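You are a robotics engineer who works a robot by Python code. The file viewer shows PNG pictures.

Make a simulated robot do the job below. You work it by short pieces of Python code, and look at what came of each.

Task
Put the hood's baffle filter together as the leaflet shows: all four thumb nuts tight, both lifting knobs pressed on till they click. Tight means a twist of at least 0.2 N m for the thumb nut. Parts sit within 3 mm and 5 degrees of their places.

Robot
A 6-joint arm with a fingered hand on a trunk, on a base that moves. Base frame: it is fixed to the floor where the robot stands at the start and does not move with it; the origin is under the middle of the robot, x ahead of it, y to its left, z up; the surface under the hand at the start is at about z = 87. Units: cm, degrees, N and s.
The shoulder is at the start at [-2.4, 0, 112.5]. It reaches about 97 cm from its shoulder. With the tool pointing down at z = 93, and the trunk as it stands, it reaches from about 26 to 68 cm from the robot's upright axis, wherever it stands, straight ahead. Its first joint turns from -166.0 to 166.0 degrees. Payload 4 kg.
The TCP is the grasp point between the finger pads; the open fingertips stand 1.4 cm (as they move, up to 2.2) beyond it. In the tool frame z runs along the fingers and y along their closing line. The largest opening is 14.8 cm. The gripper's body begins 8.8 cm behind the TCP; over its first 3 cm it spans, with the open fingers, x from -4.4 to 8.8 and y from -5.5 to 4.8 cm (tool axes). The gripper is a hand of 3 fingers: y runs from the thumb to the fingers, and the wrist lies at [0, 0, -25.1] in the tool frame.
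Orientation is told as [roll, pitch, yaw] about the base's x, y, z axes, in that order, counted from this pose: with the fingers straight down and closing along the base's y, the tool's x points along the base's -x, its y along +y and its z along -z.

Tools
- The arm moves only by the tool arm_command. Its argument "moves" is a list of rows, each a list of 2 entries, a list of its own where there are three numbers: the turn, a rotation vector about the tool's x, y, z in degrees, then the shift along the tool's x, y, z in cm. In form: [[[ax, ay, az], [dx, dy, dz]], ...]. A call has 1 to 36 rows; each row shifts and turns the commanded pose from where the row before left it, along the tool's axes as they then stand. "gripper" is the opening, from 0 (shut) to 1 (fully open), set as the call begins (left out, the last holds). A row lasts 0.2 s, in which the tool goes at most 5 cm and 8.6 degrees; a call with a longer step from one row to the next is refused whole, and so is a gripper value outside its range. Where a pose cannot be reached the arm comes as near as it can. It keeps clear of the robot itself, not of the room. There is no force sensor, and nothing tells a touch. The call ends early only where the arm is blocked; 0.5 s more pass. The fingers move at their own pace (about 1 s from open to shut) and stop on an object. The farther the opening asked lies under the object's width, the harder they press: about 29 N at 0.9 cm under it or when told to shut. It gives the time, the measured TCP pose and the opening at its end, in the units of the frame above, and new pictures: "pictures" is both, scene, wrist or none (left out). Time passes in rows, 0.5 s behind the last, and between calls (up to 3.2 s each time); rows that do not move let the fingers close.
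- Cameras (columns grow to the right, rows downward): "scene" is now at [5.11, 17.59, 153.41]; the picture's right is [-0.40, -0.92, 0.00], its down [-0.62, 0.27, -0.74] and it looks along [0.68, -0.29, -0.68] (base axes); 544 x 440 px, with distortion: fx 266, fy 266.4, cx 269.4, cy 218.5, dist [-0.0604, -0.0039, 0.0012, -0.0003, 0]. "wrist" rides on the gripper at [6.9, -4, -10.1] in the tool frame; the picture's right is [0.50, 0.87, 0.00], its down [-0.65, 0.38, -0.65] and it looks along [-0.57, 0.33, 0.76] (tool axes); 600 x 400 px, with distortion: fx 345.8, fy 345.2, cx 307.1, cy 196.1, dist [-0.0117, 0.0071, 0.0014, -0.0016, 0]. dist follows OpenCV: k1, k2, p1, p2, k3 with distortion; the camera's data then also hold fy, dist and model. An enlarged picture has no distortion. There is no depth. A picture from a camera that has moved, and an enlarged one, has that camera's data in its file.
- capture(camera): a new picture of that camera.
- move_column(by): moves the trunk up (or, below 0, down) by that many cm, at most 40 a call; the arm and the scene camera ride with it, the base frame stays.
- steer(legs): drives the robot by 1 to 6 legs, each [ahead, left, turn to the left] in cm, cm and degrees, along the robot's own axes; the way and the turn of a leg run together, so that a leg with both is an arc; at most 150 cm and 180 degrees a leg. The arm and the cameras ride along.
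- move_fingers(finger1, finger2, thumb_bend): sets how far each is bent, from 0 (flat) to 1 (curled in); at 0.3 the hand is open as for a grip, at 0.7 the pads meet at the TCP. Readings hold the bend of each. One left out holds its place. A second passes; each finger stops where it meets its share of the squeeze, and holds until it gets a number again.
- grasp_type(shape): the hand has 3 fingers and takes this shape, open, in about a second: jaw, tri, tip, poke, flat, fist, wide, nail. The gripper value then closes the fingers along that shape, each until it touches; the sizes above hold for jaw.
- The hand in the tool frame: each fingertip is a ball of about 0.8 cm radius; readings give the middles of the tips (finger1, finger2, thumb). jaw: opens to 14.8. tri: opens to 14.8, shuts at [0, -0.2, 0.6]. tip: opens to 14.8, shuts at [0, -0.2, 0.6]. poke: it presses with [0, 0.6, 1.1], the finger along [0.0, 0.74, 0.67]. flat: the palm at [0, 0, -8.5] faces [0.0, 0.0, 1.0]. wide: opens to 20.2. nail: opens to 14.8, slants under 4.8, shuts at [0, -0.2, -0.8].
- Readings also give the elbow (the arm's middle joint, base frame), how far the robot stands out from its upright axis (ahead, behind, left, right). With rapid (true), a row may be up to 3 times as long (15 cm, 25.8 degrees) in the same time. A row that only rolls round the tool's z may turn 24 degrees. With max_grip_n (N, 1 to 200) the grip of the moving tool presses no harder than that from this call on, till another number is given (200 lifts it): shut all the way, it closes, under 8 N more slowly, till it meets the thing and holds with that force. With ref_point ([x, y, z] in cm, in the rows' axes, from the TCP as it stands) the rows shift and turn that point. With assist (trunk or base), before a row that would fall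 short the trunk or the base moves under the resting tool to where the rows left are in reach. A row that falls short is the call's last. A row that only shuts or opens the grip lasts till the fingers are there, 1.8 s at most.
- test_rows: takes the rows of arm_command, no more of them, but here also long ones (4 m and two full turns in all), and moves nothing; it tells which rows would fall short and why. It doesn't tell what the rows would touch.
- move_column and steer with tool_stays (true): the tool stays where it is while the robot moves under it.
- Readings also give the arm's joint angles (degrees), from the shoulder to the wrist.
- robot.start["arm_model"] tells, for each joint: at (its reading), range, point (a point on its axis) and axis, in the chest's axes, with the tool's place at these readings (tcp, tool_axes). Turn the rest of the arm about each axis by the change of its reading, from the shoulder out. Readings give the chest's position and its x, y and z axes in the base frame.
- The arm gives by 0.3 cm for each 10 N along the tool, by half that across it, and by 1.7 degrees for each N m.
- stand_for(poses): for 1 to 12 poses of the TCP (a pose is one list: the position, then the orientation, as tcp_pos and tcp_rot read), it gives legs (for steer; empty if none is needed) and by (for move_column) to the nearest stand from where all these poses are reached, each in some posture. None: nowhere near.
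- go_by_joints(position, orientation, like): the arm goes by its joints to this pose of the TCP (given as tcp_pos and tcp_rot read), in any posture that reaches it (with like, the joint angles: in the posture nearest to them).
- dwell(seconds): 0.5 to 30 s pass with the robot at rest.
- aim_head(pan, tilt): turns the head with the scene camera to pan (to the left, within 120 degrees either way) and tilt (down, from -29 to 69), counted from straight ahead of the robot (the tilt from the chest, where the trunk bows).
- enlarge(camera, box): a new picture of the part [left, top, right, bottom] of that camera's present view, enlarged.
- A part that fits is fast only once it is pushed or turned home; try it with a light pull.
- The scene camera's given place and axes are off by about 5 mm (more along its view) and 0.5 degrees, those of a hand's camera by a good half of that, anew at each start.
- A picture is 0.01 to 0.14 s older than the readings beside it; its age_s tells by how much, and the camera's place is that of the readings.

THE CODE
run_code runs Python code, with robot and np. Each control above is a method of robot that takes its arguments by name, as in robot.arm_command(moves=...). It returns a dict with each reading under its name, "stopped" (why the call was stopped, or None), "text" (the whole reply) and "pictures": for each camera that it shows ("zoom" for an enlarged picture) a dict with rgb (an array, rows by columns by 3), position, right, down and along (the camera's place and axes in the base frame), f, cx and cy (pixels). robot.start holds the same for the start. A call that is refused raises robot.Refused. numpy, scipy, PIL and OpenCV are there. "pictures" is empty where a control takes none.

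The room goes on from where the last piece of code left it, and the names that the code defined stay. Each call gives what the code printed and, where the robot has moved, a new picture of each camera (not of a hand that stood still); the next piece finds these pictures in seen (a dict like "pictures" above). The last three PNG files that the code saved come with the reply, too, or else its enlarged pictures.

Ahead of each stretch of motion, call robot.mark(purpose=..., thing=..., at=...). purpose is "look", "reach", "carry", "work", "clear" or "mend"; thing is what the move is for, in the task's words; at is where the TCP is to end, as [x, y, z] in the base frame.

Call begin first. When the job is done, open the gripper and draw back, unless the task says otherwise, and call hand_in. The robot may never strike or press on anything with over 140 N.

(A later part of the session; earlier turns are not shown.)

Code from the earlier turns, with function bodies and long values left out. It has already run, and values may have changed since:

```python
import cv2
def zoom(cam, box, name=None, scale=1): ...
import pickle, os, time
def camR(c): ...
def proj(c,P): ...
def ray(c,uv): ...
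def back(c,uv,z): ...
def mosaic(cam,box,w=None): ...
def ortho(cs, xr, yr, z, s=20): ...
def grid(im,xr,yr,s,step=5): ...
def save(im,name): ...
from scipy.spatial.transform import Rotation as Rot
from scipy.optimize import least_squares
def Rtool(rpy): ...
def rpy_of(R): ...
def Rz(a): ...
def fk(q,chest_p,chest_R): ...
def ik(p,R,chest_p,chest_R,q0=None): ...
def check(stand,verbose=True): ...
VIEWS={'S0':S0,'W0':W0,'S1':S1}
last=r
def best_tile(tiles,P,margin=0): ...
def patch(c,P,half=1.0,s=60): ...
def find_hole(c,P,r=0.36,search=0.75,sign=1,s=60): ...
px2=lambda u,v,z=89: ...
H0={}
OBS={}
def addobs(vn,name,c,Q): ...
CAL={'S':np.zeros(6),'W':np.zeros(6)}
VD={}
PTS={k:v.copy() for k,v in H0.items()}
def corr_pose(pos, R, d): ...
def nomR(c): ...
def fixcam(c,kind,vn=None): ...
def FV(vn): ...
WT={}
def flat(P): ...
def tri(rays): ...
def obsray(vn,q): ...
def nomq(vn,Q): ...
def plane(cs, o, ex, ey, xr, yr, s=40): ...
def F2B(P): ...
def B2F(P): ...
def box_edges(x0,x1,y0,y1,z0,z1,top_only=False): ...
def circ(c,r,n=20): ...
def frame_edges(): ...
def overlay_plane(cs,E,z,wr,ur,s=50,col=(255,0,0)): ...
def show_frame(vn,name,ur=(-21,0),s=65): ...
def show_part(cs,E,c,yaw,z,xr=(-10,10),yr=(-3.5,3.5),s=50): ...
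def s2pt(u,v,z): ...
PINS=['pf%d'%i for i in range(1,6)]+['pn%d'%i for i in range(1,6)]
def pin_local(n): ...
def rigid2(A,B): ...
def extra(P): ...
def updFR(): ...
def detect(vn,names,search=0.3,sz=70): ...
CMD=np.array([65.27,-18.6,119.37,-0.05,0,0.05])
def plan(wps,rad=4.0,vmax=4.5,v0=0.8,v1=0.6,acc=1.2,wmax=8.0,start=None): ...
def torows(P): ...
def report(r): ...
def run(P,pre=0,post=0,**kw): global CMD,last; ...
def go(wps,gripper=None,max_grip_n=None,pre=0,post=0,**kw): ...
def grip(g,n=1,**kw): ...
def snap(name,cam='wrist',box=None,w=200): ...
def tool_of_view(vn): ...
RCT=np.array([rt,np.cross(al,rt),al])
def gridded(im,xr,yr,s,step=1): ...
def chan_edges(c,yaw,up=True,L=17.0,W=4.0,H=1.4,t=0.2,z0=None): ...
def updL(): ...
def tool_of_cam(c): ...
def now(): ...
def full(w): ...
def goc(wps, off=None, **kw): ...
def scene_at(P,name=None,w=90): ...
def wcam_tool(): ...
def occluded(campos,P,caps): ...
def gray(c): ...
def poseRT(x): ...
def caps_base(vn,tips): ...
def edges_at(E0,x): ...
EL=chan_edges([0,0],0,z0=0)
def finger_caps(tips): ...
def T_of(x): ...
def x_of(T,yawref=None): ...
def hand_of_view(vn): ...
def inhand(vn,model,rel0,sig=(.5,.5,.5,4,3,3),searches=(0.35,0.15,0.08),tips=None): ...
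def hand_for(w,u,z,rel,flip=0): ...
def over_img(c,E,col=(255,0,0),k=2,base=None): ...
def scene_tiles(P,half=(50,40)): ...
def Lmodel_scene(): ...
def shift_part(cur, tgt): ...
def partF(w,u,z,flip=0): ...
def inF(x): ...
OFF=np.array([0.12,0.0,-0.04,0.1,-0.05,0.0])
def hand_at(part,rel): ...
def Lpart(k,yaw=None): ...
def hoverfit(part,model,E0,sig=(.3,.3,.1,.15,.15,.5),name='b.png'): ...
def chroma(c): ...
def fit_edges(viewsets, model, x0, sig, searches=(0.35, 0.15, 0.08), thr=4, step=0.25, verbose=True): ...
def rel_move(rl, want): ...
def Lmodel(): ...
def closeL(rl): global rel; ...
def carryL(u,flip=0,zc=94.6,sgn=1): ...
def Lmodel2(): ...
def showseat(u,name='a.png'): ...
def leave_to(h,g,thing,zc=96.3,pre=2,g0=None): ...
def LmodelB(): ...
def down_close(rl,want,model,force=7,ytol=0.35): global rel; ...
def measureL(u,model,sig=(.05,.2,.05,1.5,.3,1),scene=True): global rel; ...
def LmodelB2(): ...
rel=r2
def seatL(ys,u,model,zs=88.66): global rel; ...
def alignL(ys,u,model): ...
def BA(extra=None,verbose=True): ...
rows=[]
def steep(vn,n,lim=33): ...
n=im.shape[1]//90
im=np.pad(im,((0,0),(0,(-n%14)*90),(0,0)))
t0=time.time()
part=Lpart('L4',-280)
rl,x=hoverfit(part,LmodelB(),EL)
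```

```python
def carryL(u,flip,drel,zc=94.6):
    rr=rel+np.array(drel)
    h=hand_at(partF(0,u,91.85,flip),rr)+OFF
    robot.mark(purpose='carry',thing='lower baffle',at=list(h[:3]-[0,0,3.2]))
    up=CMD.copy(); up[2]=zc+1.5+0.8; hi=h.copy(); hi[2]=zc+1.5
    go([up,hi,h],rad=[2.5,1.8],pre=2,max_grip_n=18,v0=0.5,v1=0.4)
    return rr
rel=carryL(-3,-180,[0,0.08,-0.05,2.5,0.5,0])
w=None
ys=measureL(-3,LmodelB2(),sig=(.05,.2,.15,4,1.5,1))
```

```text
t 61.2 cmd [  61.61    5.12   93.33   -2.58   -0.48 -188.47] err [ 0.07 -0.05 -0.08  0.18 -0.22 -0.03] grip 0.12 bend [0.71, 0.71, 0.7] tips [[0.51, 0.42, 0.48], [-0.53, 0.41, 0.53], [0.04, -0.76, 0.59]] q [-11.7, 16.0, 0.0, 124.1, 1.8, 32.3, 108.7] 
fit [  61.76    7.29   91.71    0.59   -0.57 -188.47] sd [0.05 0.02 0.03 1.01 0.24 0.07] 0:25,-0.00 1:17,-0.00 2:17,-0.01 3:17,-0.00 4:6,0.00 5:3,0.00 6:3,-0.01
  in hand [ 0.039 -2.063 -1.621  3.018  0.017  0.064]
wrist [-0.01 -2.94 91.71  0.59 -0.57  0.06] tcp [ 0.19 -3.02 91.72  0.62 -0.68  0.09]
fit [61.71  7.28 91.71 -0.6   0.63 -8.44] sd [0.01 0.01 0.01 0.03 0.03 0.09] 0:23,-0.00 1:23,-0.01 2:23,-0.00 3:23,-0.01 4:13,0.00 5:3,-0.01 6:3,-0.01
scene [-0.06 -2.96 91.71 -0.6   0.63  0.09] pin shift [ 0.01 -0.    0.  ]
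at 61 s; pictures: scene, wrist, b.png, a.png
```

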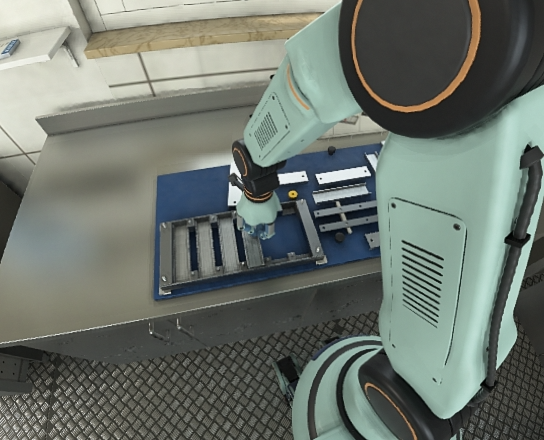

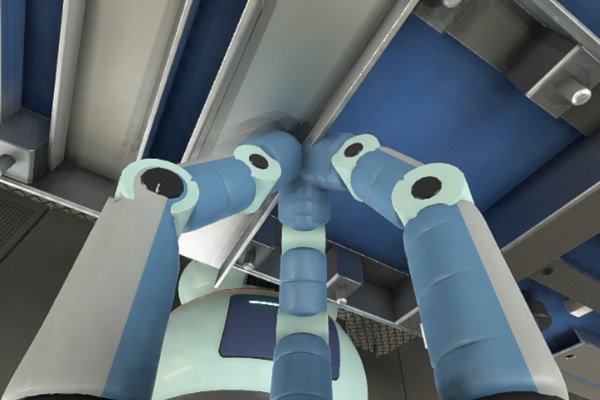

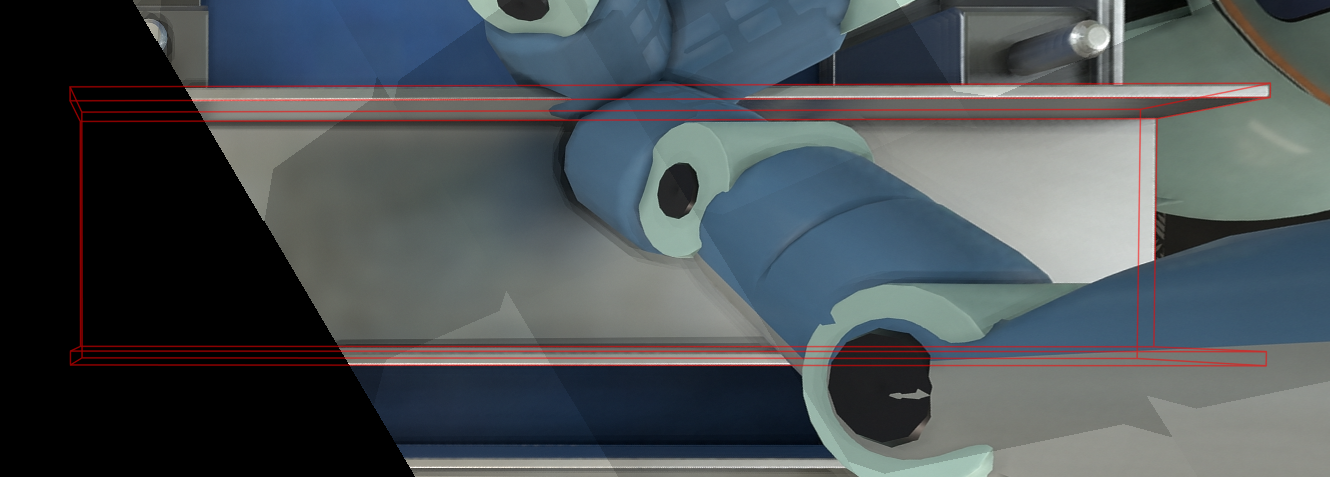

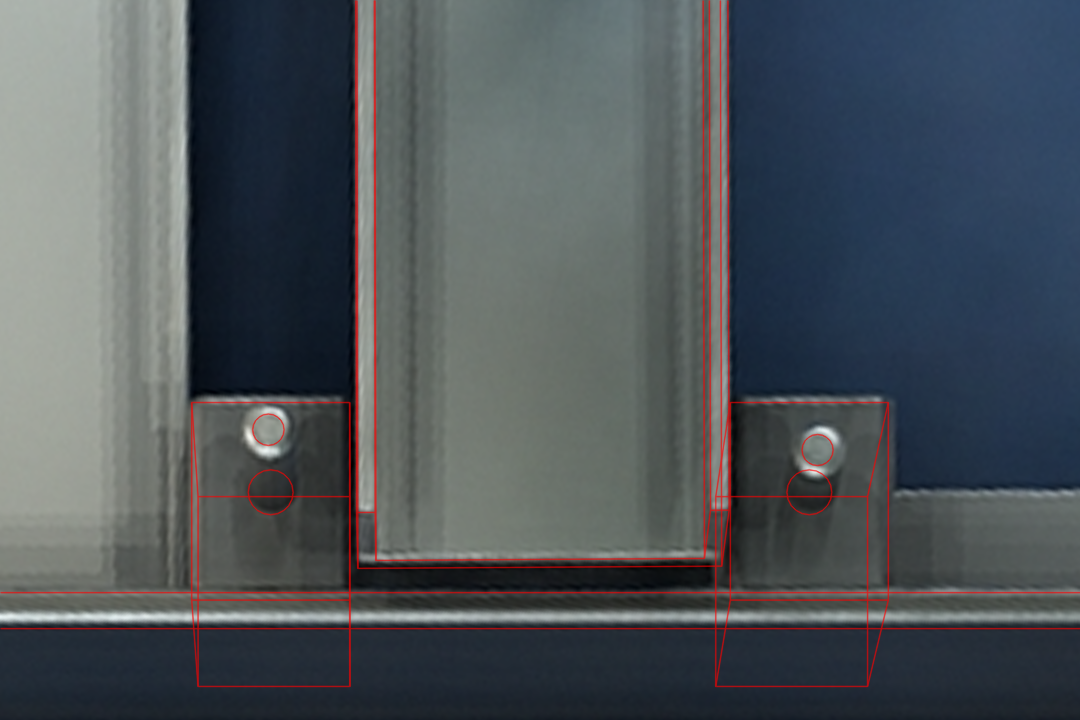

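```python
seatL(ys,-3,LmodelB2(),zs=88.64)
```

```text
t 62.4 cmd [  61.65    5.08   92.11   -2.58   -0.48 -188.53] err [-0.02 -0.02  0.06 -0.02 -0.22 -0.07] grip 0.12 bend [0.71, 0.71, 0.7] tips [[0.51, 0.42, 0.48], [-0.53, 0.41, 0.53], [0.04, -0.76, 0.59]] q [-11.7, 17.4, 0.0, 124.5, 2.0, 30.4, 108.5] 
fit [  61.84    7.22   90.51    0.71   -0.48 -188.58] sd [0.05 0.02 0.03 0.85 0.24 0.07] 0:25,-0.00 1:17,-0.00 2:17,-0.01 3:17,-0.00 4:6,-0.00 5:3,0.01 6:3,-0.00
  in hand [ 0.038 -2.057 -1.62   3.287  0.033  0.042]
[ 0.08 -2.99 90.51  0.71 -0.48 -0.05]
t 63.5 cmd [  61.65    5.08   90.25   -2.58   -0.48 -188.53] err [-0.08 -0.11  0.12 -0.02 -0.22 -0.07] grip 0.12 bend [0.71, 0.71, 0.7] tips [[0.45, 0.52, 0.53], [-0.48, 0.53, 0.51], [0.02, -0.81, 0.52]] q [-11.6, 19.8, 0.0, 124.8, 2.2, 27.7, 108.3]
at 64 s; pictures: scene, wrist, a.png
```

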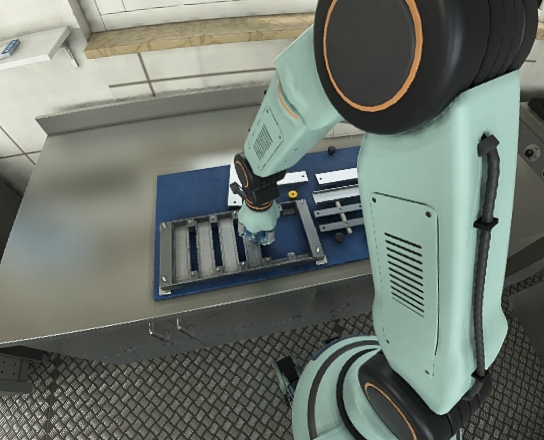

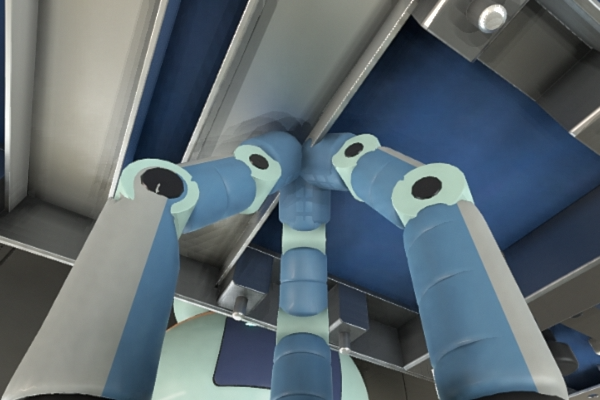

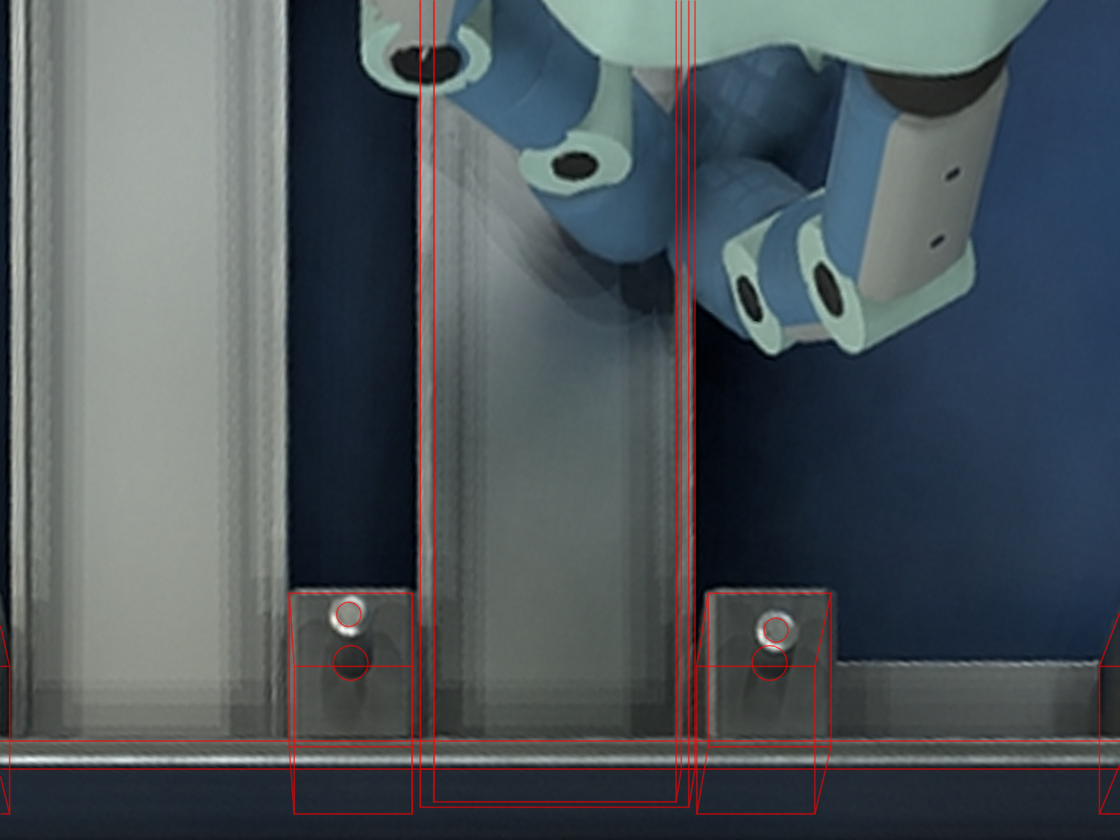

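```python
part=Lpart('L5',-98); RH=np.array([0,1.27,-3.2,0,0,0]); h=hand_at(part,RH)+OFF; print(h)
leave_to(h,0.125,'fifth lower baffle')
rl,x=hoverfit(part,Lmodel(),EL)
showseat(-3)
```

```text
[ 66.283 -22.719  91.508   0.1    -0.05  -98.022]
t 64.5 cmd [  61.65    5.08   90.25   -2.58   -0.48 -188.53] err [-0.19  0.14  0.05 -0.02 -0.22 -0.07] grip 1.92 bend [0.65, 0.65, 0.65] tips [[1.52, 0.83, 0.65], [-1.53, 0.92, 0.59], [-0.01, -1.83, 0.64]] q [-11.7, 19.8, 0.0, 124.9, 2.2, 27.6, 108.3] 
t 68.4 cmd [ 66.28 -22.72  91.51   0.1   -0.05 -98.02] err [ 0.01 -0.05  0.05 -0.2   0.25 -0.08] grip 1.87 bend [0.65, 0.65, 0.65] tips [[1.48, 0.78, 0.57], [-1.48, 0.85, 0.61], [-0.01, -1.83, 0.64]] q [23.7, 26.4, 0.0, 109.4, 5.3, 37.5, -19.7] 
fit [ 67.41 -22.93  88.42   0.01   0.01 -98.22] sd [0.01 0.05 0.03 0.14 0.14 0.07] 0:30,0.00 1:48,0.00 2:12,-0.00 3:3,0.00
  part-expected [-0.01 -0.03  0.08  0.01  0.01 -0.2 ] rel [ 0.02  1.27 -3.12  0.17 -0.31 -0.19]
at 68 s; pictures: scene, wrist, b.png, a.png
```

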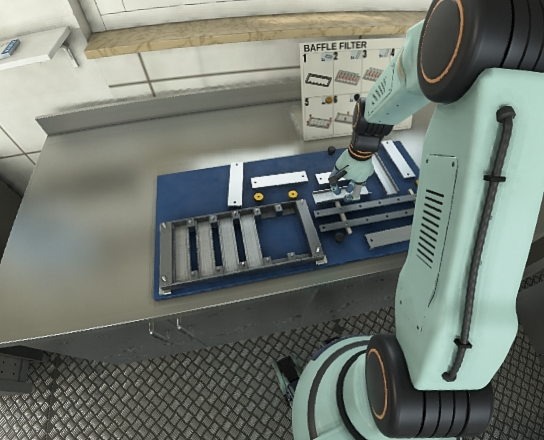

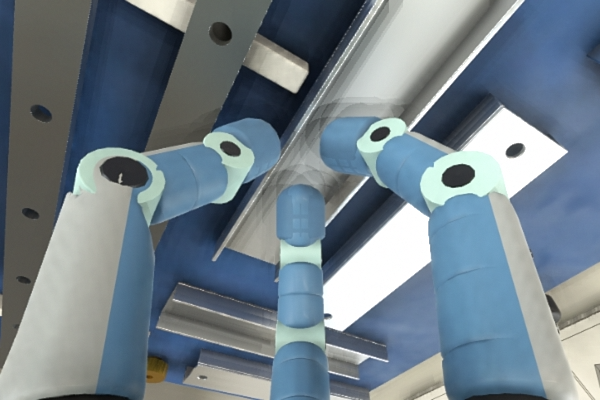

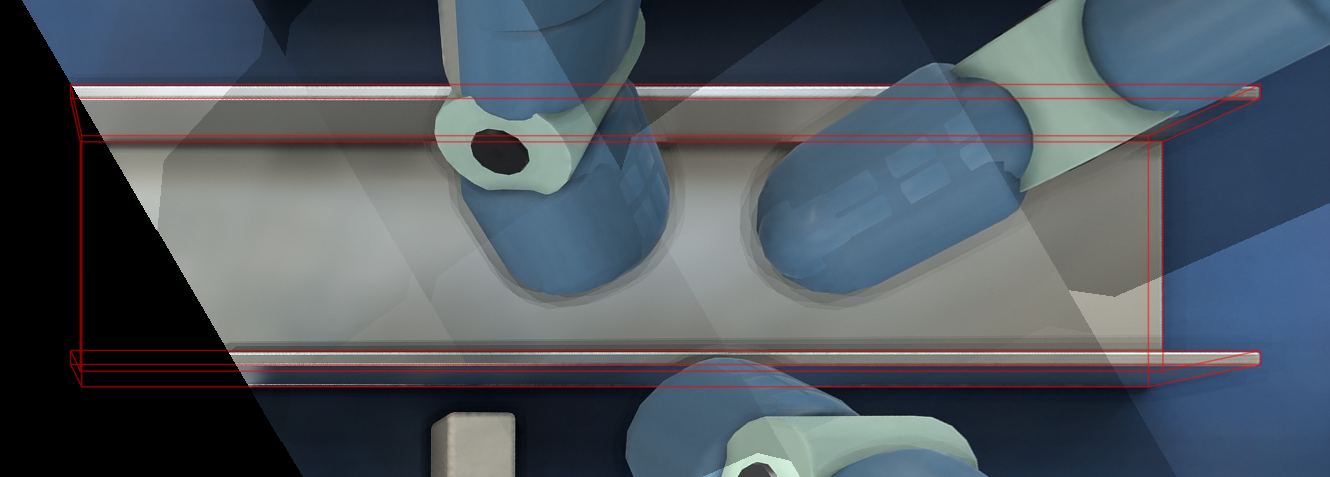

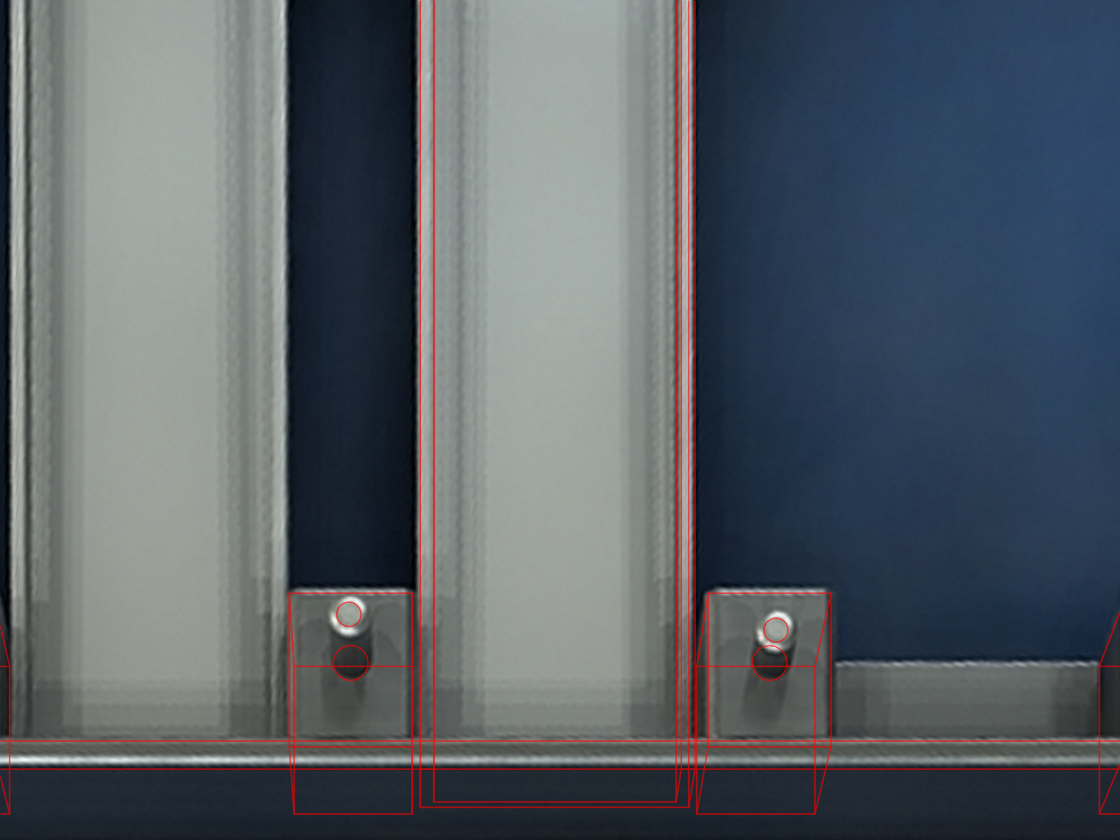

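```python
down_close(rl,np.array([0,1.28,-1.58,0,0,0]),Lmodel())
```

```text
[-0.017 -0.01  -1.547  0.169 -0.311 -0.188]
t 69.5 cmd [ 66.27 -22.73  89.96   0.27  -0.36 -98.21] err [ 0.04  0.04 -0.04  0.03 -0.04  0.21] grip 1.87 bend [0.65, 0.65, 0.65] tips [[1.48, 0.78, 0.57], [-1.48, 0.85, 0.61], [-0.01, -1.83, 0.64]] q [23.4, 27.8, 0.0, 110.2, 4.8, 34.7, -19.0] 
fit [ 67.55 -22.88  88.26   0.1   -0.19 -98.26] sd [0.01 0.02 0.02 0.26 0.17 0.09] 0:32,-0.00 1:56,0.00 2:11,-0.00 3:3,0.00 5:3,0.01 6:3,-0.01
  in hand [ 0.022  1.329 -1.651 -0.166  0.145 -0.239]
t 70.6 cmd [ 66.27 -22.73  89.96   0.27  -0.36 -98.21] err [ 0.04  0.04 -0.04  0.03 -0.04  0.21] grip 0.4 bend [0.7, 0.7, 0.67] tips [[0.65, 0.31, 0.57], [-0.6, 0.41, 0.57], [-0.03, -1.11, 0.48]] q [23.4, 27.8, 0.0, 110.2, 4.8, 34.7, -19.1] 
fit [ 67.6  -23.    88.23  -0.09  -0.11 -98.06] sd [0.01 0.01 0.02 0.26 0.15 0.08] 0:28,-0.00 1:47,-0.00 2:12,0.00 3:3,-0.00 4:3,-0.00 5:3,0.00 6:3,-0.01
  in hand [ 0.132  1.399 -1.674 -0.366  0.223 -0.026]
at 71 s; pictures: scene, wrist, b.png
```

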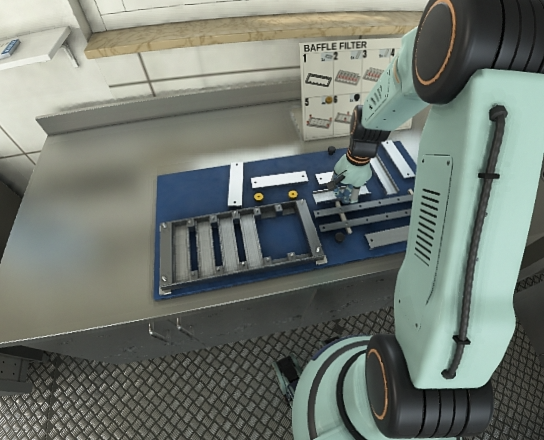

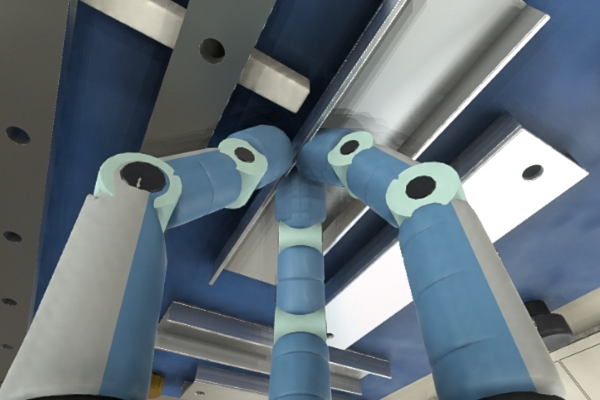

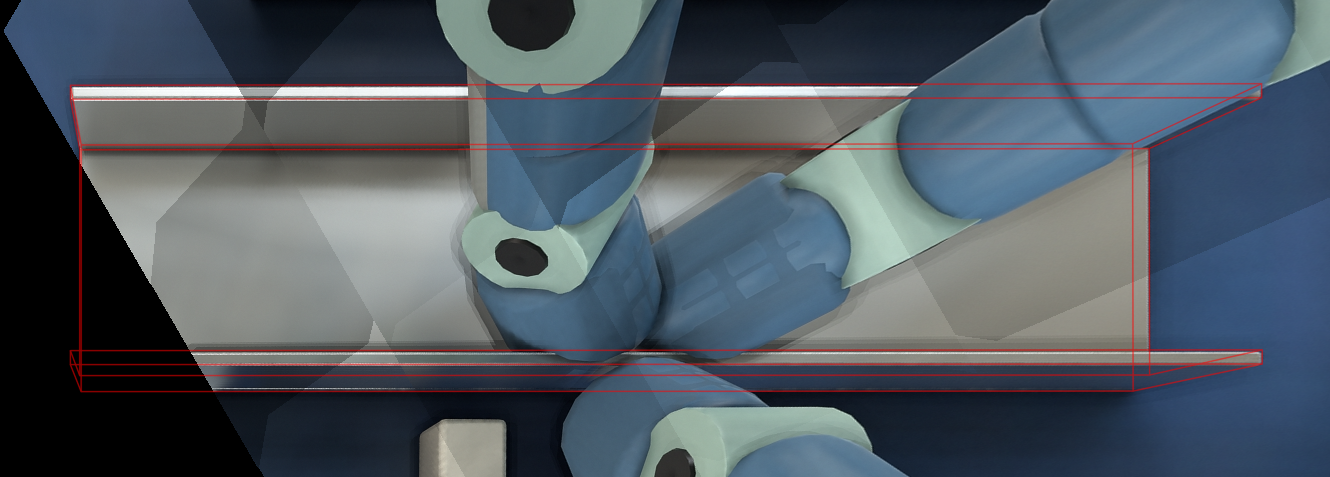

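```python
rel=carryL(-15,-180,[0,0.08,0.05,-1.2,0,-0.3],zc=94.9)
ys=measureL(-15,Lmodel2(),sig=(.08,.2,.08,1.5,.5,1))
```

```text
t 74.9 cmd [  60.45   -3.15   93.39    1.67   -0.28 -188.21] err [-0.14 -0.02 -0.12  0.13  0.08  0.21] grip 0.21 bend [0.71, 0.71, 0.68] tips [[0.49, 0.26, 0.51], [-0.51, 0.46, 0.5], [0.06, -0.96, 0.5]] q [-2.4, 13.7, 0.0, 127.8, -3.7, 31.5, 103.6] 
fit [  59.81   -4.61   91.68   -0.81    0.16 -187.17] sd [0.02 0.02 0.02 0.34 0.19 0.15] 0:26,0.01 1:23,-0.00 2:25,0.03 3:12,-0.00 4:3,0.01 5:3,0.00 6:3,-0.00
  in hand [ 0.095  1.536 -1.64  -2.452  0.374  0.772]
wrist [ -0.16 -14.99  91.68  -0.81   0.16   1.36] tcp [  0.03 -15.09  91.68  -0.65   0.15   1.31]
fit [59.9  -4.63 91.68  0.73 -0.16 -7.19] sd [0.01 0.01 0.01 0.03 0.03 0.09] 0:23,-0.01 1:23,-0.01 2:23,-0.01 3:23,-0.01 4:13,0.00 5:3,-0.01 6:3,-0.01
scene [ -0.09 -14.99  91.68   0.73  -0.16   1.34] pin shift [ 0.02 -0.02  0.  ]
at 75 s; pictures: scene, wrist, b.png, a.png
```

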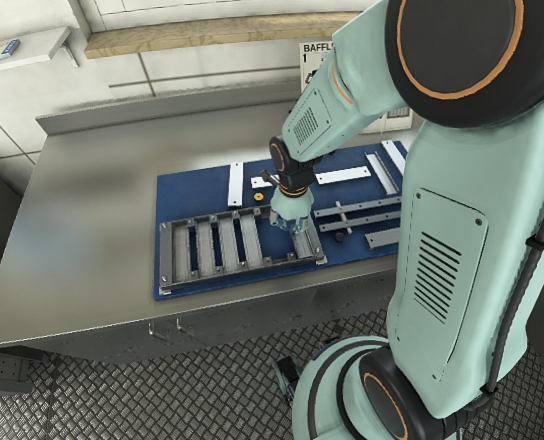

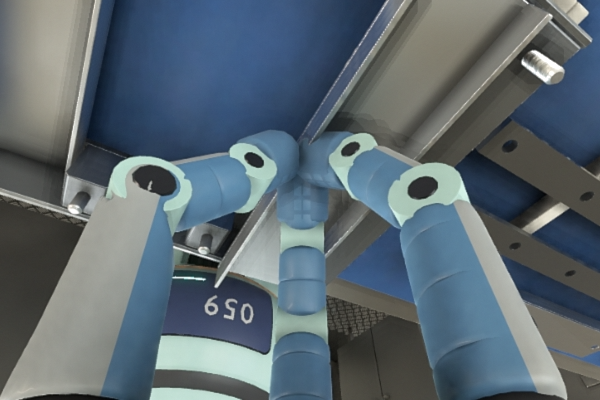

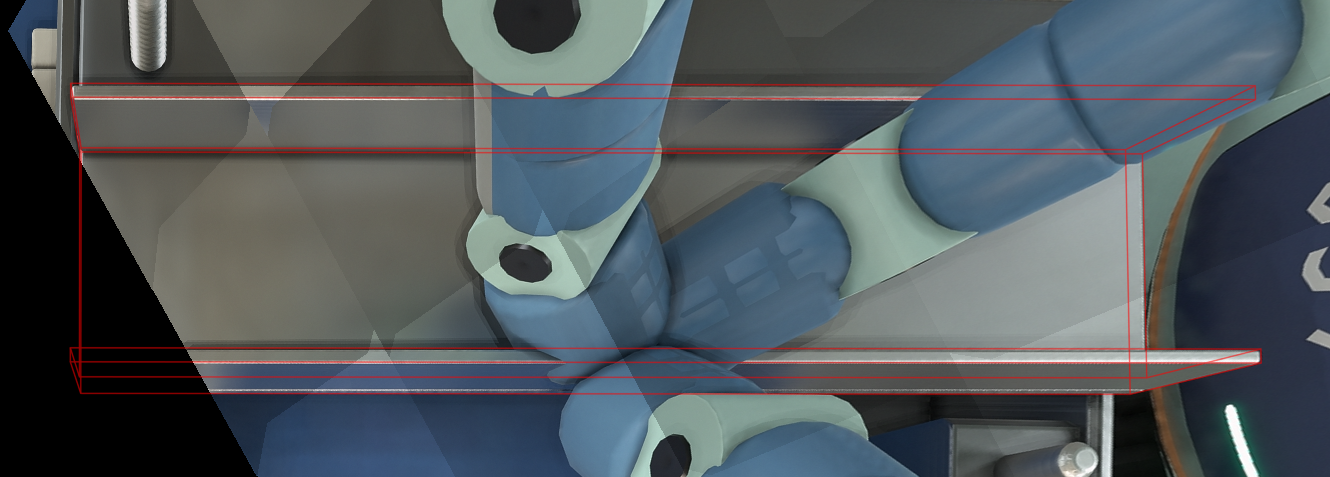

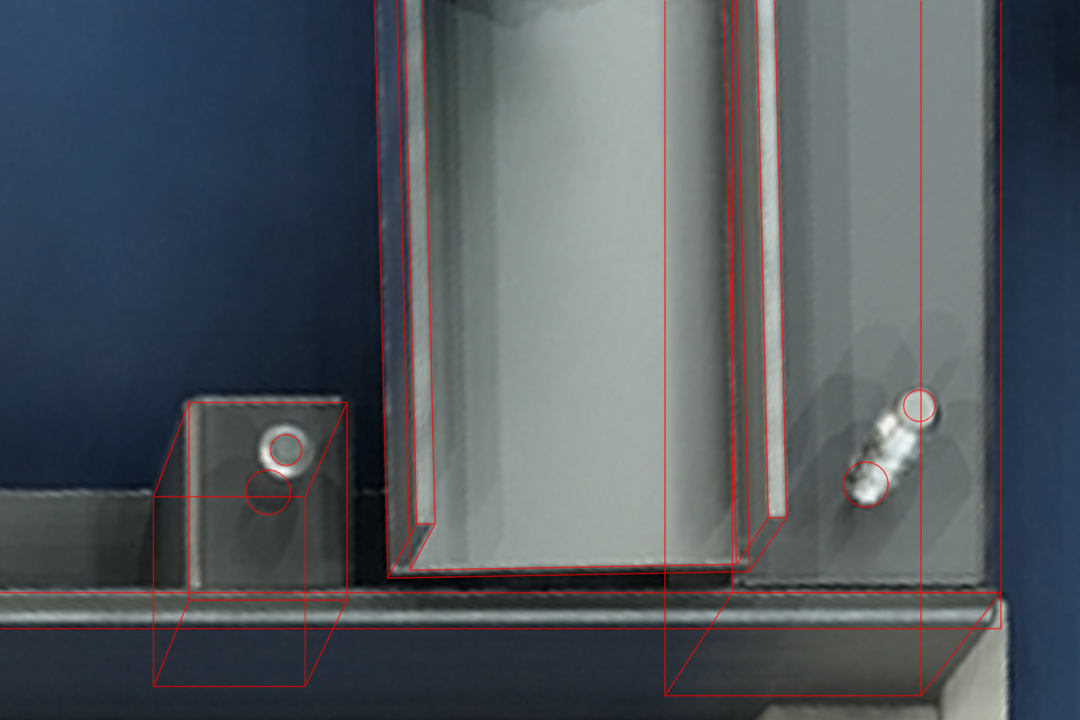

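```python
ys=alignL(ys,-15,Lmodel2())
seatL(ys,-15,Lmodel2(),zs=88.64)
```

```text
[ 0.134 -0.013 -0.249  0.734 -0.142 -1.346]
t 75.4 cmd [  60.59   -3.16   93.14    2.4    -0.42 -189.56] err [-0.11 -0.03 -0.13 -0.2   0.12  0.06] grip 0.21 bend [0.71, 0.71, 0.68] tips [[0.49, 0.26, 0.51], [-0.51, 0.46, 0.5], [0.06, -0.96, 0.5]] q [-2.6, 14.3, 0.0, 127.4, -4.5, 31.6, 105.9] 
fit [  60.     -4.66   91.46   -0.4     0.16 -188.64] sd [0.01 0.02 0.02 0.31 0.18 0.15] 0:26,0.01 1:23,-0.00 2:25,0.03 3:12,-0.00 4:3,0.00 5:3,0.00 6:3,-0.00
  in hand [ 0.096  1.533 -1.637 -2.552  0.423  0.832]
wrist [  0.03 -15.02  91.46  -0.4    0.16  -0.11] tcp [  0.15 -15.09  91.43  -0.36   0.09  -0.12]
fit [60.05 -4.69 91.45  0.38 -0.12 -8.65] sd [0.01 0.01 0.01 0.03 0.03 0.09] 0:23,-0.01 1:23,-0.02 2:23,-0.01 3:23,-0.02 4:13,0.00 5:3,-0.01 6:3,-0.01
scene [  0.06 -15.03  91.45   0.38  -0.12  -0.13] pin shift [ 0.02 -0.02  0.  ]
t 76.4 cmd [  60.55   -3.14   92.2     2.4    -0.42 -189.48] err [-0.1  -0.04  0.   -0.2   0.12  0.08] grip 0.21 bend [0.71, 0.71, 0.68] tips [[0.49, 0.26, 0.51], [-0.51, 0.46, 0.5], [0.06, -0.96, 0.5]] q [-2.6, 15.4, 0.0, 127.7, -4.8, 30.1, 106.2] 
fit [  60.05   -4.73   90.61   -0.14    0.2  -188.58] sd [0.02 0.03 0.04 0.52 0.27 0.18] 0:26,0.01 1:25,-0.00 2:26,0.03 3:12,-0.01 4:3,0.04 5:3,-0.00 6:3,0.01
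  in hand [ 0.089  1.553 -1.667 -2.257  0.453  0.846]
[  0.09 -15.07  90.61  -0.14   0.2   -0.05]
t 77.4 cmd [  60.55   -3.14   90.34    2.4    -0.42 -189.48] err [ 0.08 -0.02 -0.01 -0.3   0.12  0.08] grip 0.21 bend [0.71, 0.71, 0.68] tips [[0.49, 0.26, 0.51], [-0.51, 0.46, 0.5], [0.06, -0.96, 0.5]] q [-2.6, 18.1, 0.0, 128.0, -5.2, 27.2, 106.7]
at 77 s; pictures: scene, wrist, b.png, a.png
```

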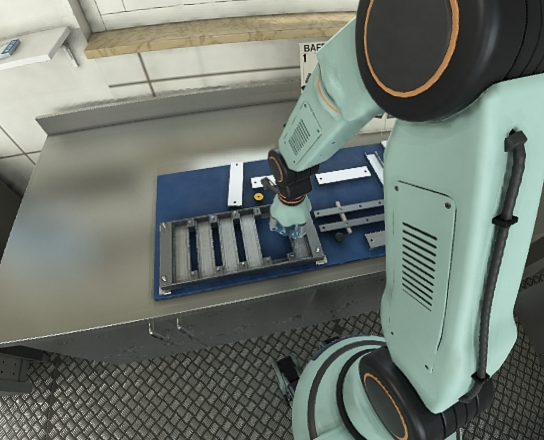

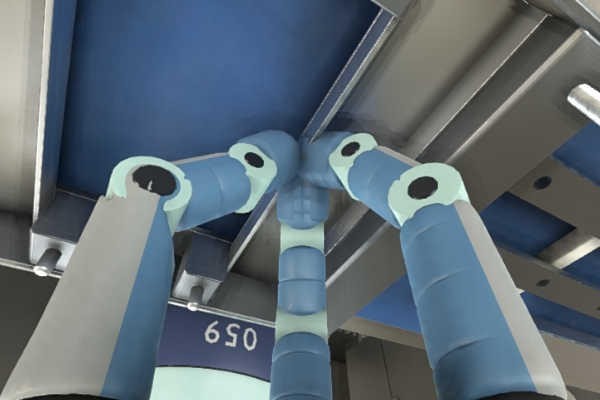

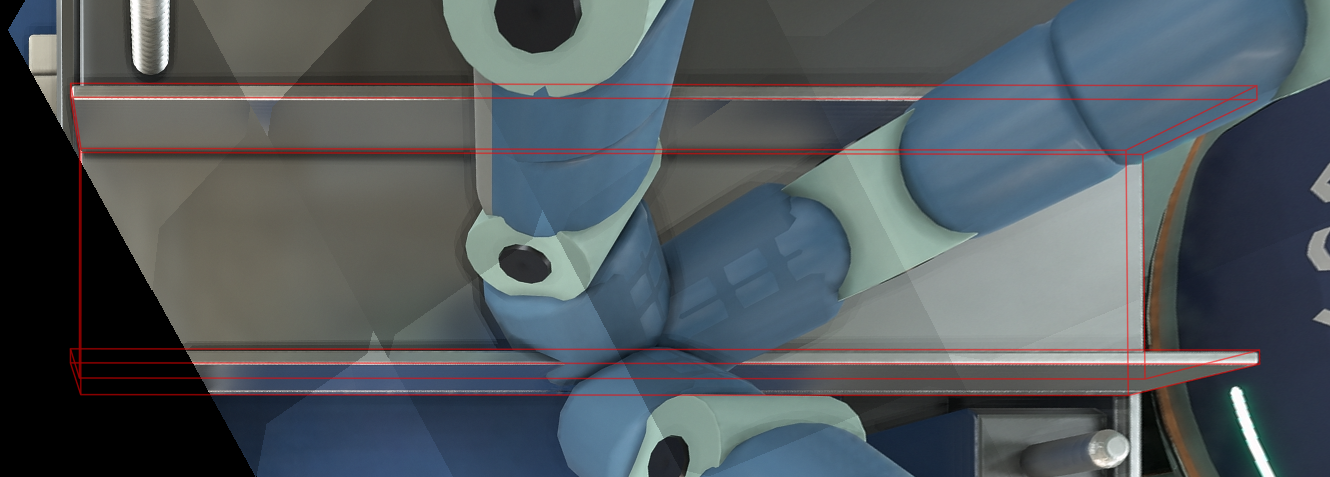

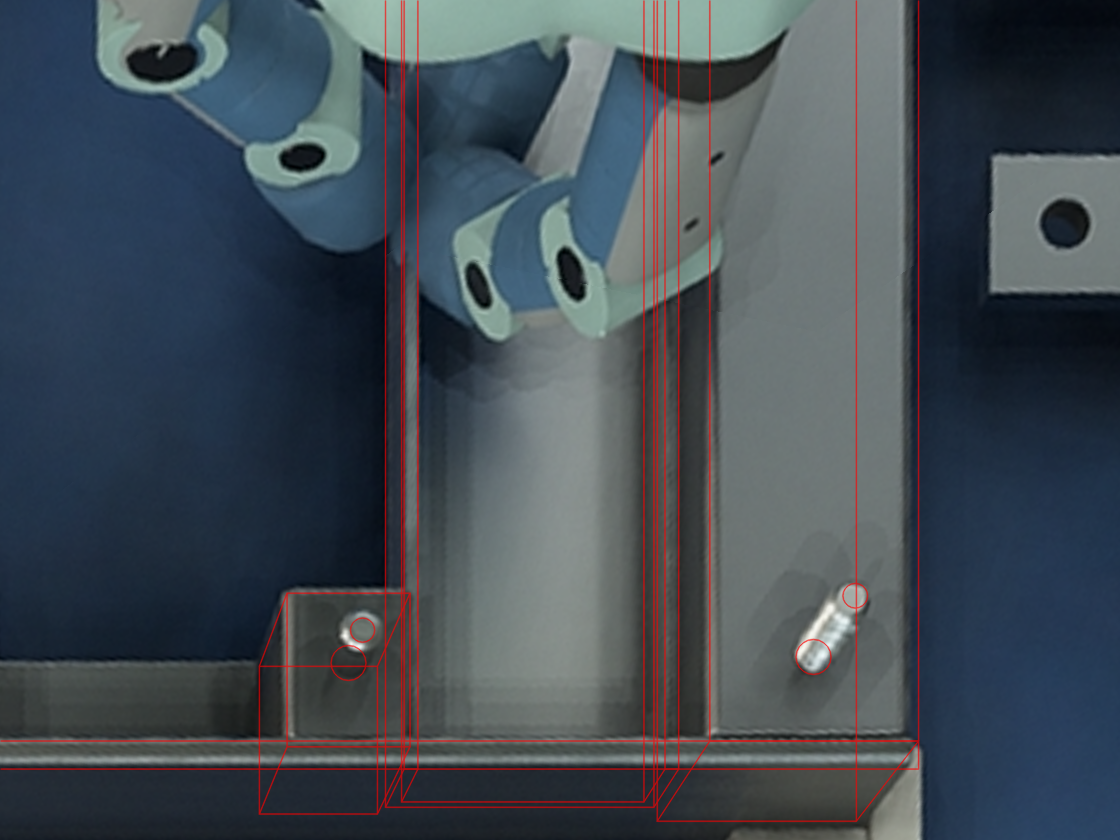

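```python
part=Lpart('L6',-188); RH=np.array([0,-2.3,-3.2,0,0,0]); h=hand_at(part,RH)+OFF; print(h)
leave_to(h,0.16,'sixth lower baffle')
rl,x=hoverfit(part,LmodelB(),EL)
showseat(-15)
```

```text
[  70.646  -41.084   91.508    0.1     -0.05  -188.241]
t 78.7 cmd [  60.55   -3.14   90.34    2.4    -0.42 -189.48] err [ 0.07 -0.01  0.04 -0.3   0.12  0.08] grip 2.53 bend [0.64, 0.64, 0.63] tips [[1.74, 1.01, 0.65], [-1.78, 1.0, 0.55], [0.03, -2.0, 0.49]] q [-2.6, 18.0, 0.0, 128.0, -5.2, 27.2, 106.8] 
t 81.9 cmd [  70.65  -41.08   91.51    0.1    -0.05 -188.24] err [ 0.1  -0.16 -0.16  0.    0.15  0.14] grip 2.54 bend [0.64, 0.64, 0.63] tips [[1.74, 1.01, 0.65], [-1.78, 1.0, 0.55], [0.03, -2.0, 0.49]] q [38.2, 43.3, 0.0, 77.3, 5.8, 53.4, 56.7] 
fit [  70.86  -38.85   88.33   -0.01    0.01 -188.48] sd [0.04 0.01 0.03 0.15 0.15 0.07] 0:58,0.00 1:17,0.00 2:9,0.00 4:3,-0.00
  part-expected [ 0.   -0.04 -0.02 -0.01  0.01 -0.23] rel [-0.09 -2.36 -3.05 -0.05 -0.15 -0.37]
at 82 s; pictures: scene, wrist, b.png, a.png
```

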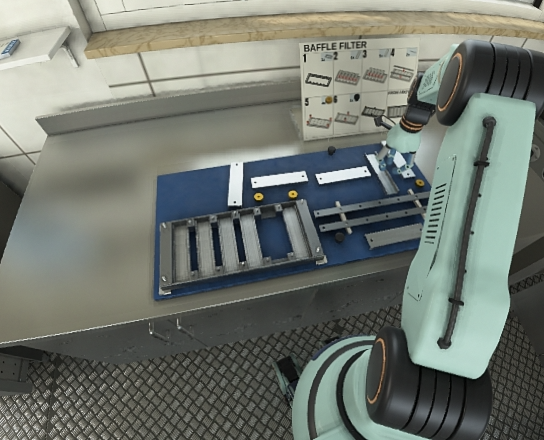

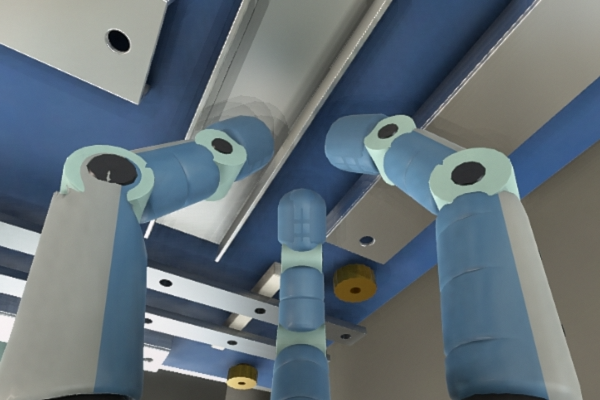

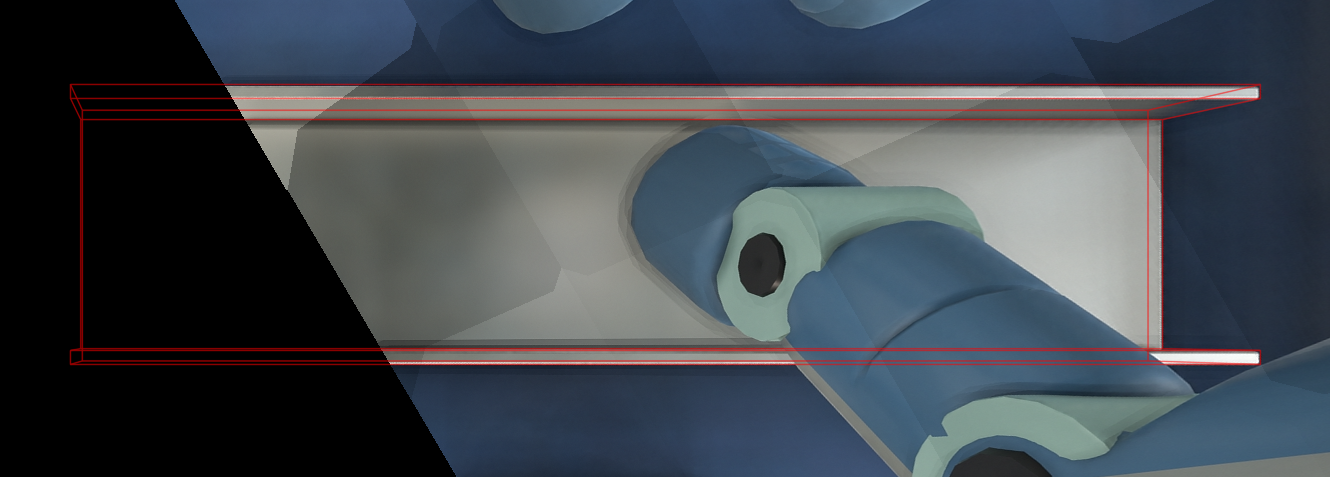

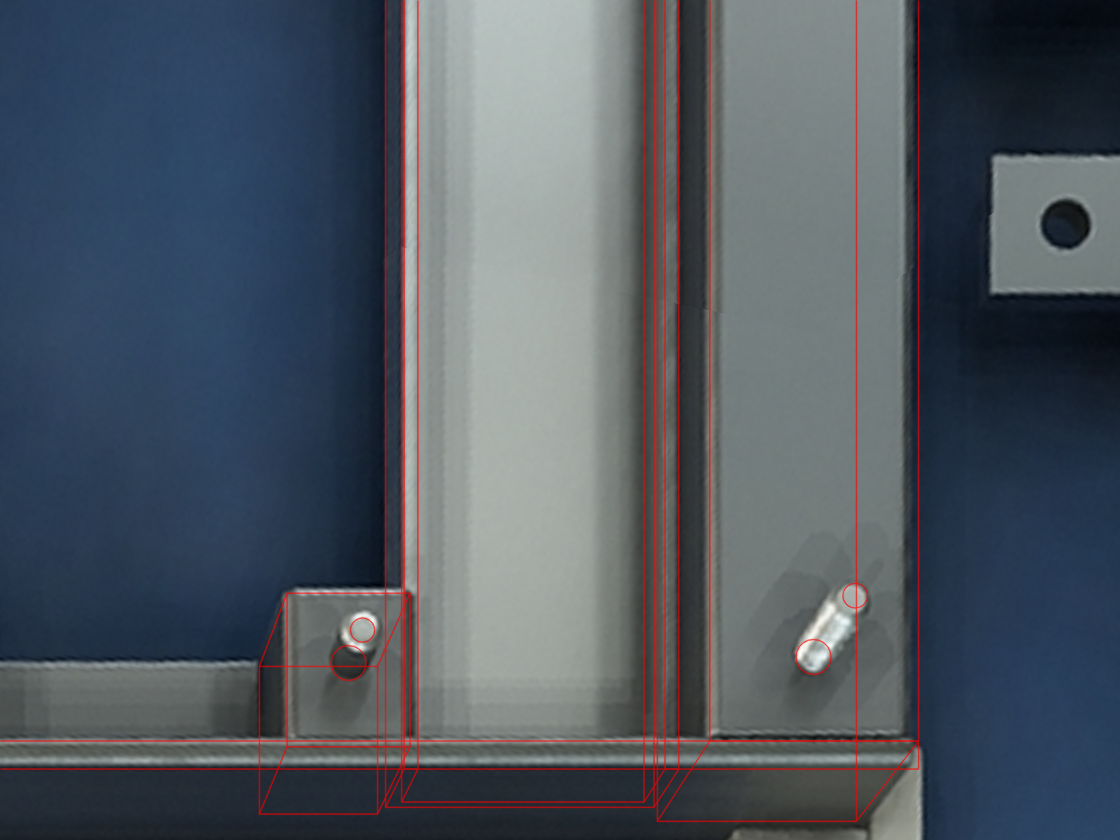

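```python
down_close(rl,np.array([0,-2.25,-1.56,0,0,0]),LmodelB())
assert abs(rel[1]+2.17)<0.2 and abs(rel[2]+1.58)<0.1 and last['grip_width']<0.5
rel=carryL(-9,-180,[0,0.1,-0.05,2.9,0.3,0],zc=94.9)
ys=measureL(-9,LmodelB2(),sig=(.05,.2,.15,4,1.5,1))
```

```text
[ 0.089  0.091 -1.497 -0.045 -0.149 -0.365]
t 83.0 cmd [  70.73  -40.99   90.01    0.05   -0.2  -188.61] err [ 0.04  0.01 -0.03  0.05  0.3   0.01] grip 2.54 bend [0.64, 0.64, 0.63] tips [[1.74, 1.01, 0.65], [-1.78, 1.0, 0.55], [0.03, -2.0, 0.49]] q [37.9, 44.5, 0.0, 77.7, 5.8, 51.8, 57.5] 
fit [  70.84  -38.86   88.37    0.12    0.03 -188.46] sd [0.1  0.01 0.03 0.35 0.35 0.13] 0:60,0.00 1:14,-0.00 2:9,-0.00 4:3,-0.00
  in hand [ 0.074 -2.088 -1.602 -0.029 -0.07   0.152]
t 84.5 cmd [  70.73  -40.99   90.01    0.05   -0.2  -188.61] err [ 0.04  0.01 -0.08  0.05  0.3   0.01] grip 0.26 bend [0.7, 0.7, 0.69] tips [[0.57, 0.41, 0.68], [-0.61, 0.41, 0.49], [-0.07, -0.99, 0.66]] q [37.9, 44.6, 0.0, 77.7, 5.9, 51.8, 57.4] 
fit [  70.83  -38.68   88.36    0.26    0.02 -188.53] sd [0.07 0.01 0.02 0.51 0.27 0.1 ] 0:48,0.00 1:18,0.00 2:7,0.00 4:3,0.00
  in hand [ 0.11  -2.262 -1.557  0.119 -0.087  0.084]
t 88.4 cmd [  60.77   -0.94   93.3    -2.92   -0.27 -188.6 ] err [-0.2   0.06  0.02  0.02  0.07  0.  ] grip 0.26 bend [0.71, 0.71, 0.69] tips [[0.55, 0.44, 0.5], [-0.61, 0.41, 0.49], [0.03, -0.89, 0.57]] q [-2.8, 13.6, 0.0, 127.8, 4.9, 30.7, 97.2] 
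fit [  60.61    1.51   91.86    0.23   -0.22 -189.15] sd [0.05 0.02 0.03 1.07 0.24 0.07] 0:27,0.00 1:17,-0.00 2:17,0.00 3:17,0.00 4:6,-0.00 5:3,0.01 6:2,0.00
  in hand [ 0.109 -2.15  -1.585  3.227  0.012 -0.577]
wrist [-0.29 -8.82 91.86  0.23 -0.22 -0.62] tcp [-0.08 -8.97 91.85  0.33 -0.22 -0.65]
fit [60.74  1.4  91.85 -0.28  0.22 -9.22] sd [0.01 0.01 0.01 0.03 0.03 0.09] 0:23,-0.01 1:23,-0.01 2:23,-0.00 3:23,0.00 4:13,0.00 5:3,-0.02 6:3,-0.03
scene [-0.16 -8.92 91.85 -0.28  0.22 -0.69] pin shift [ 0.02 -0.    0.  ]
at 88 s; pictures: scene, wrist, b.png, a.png
```

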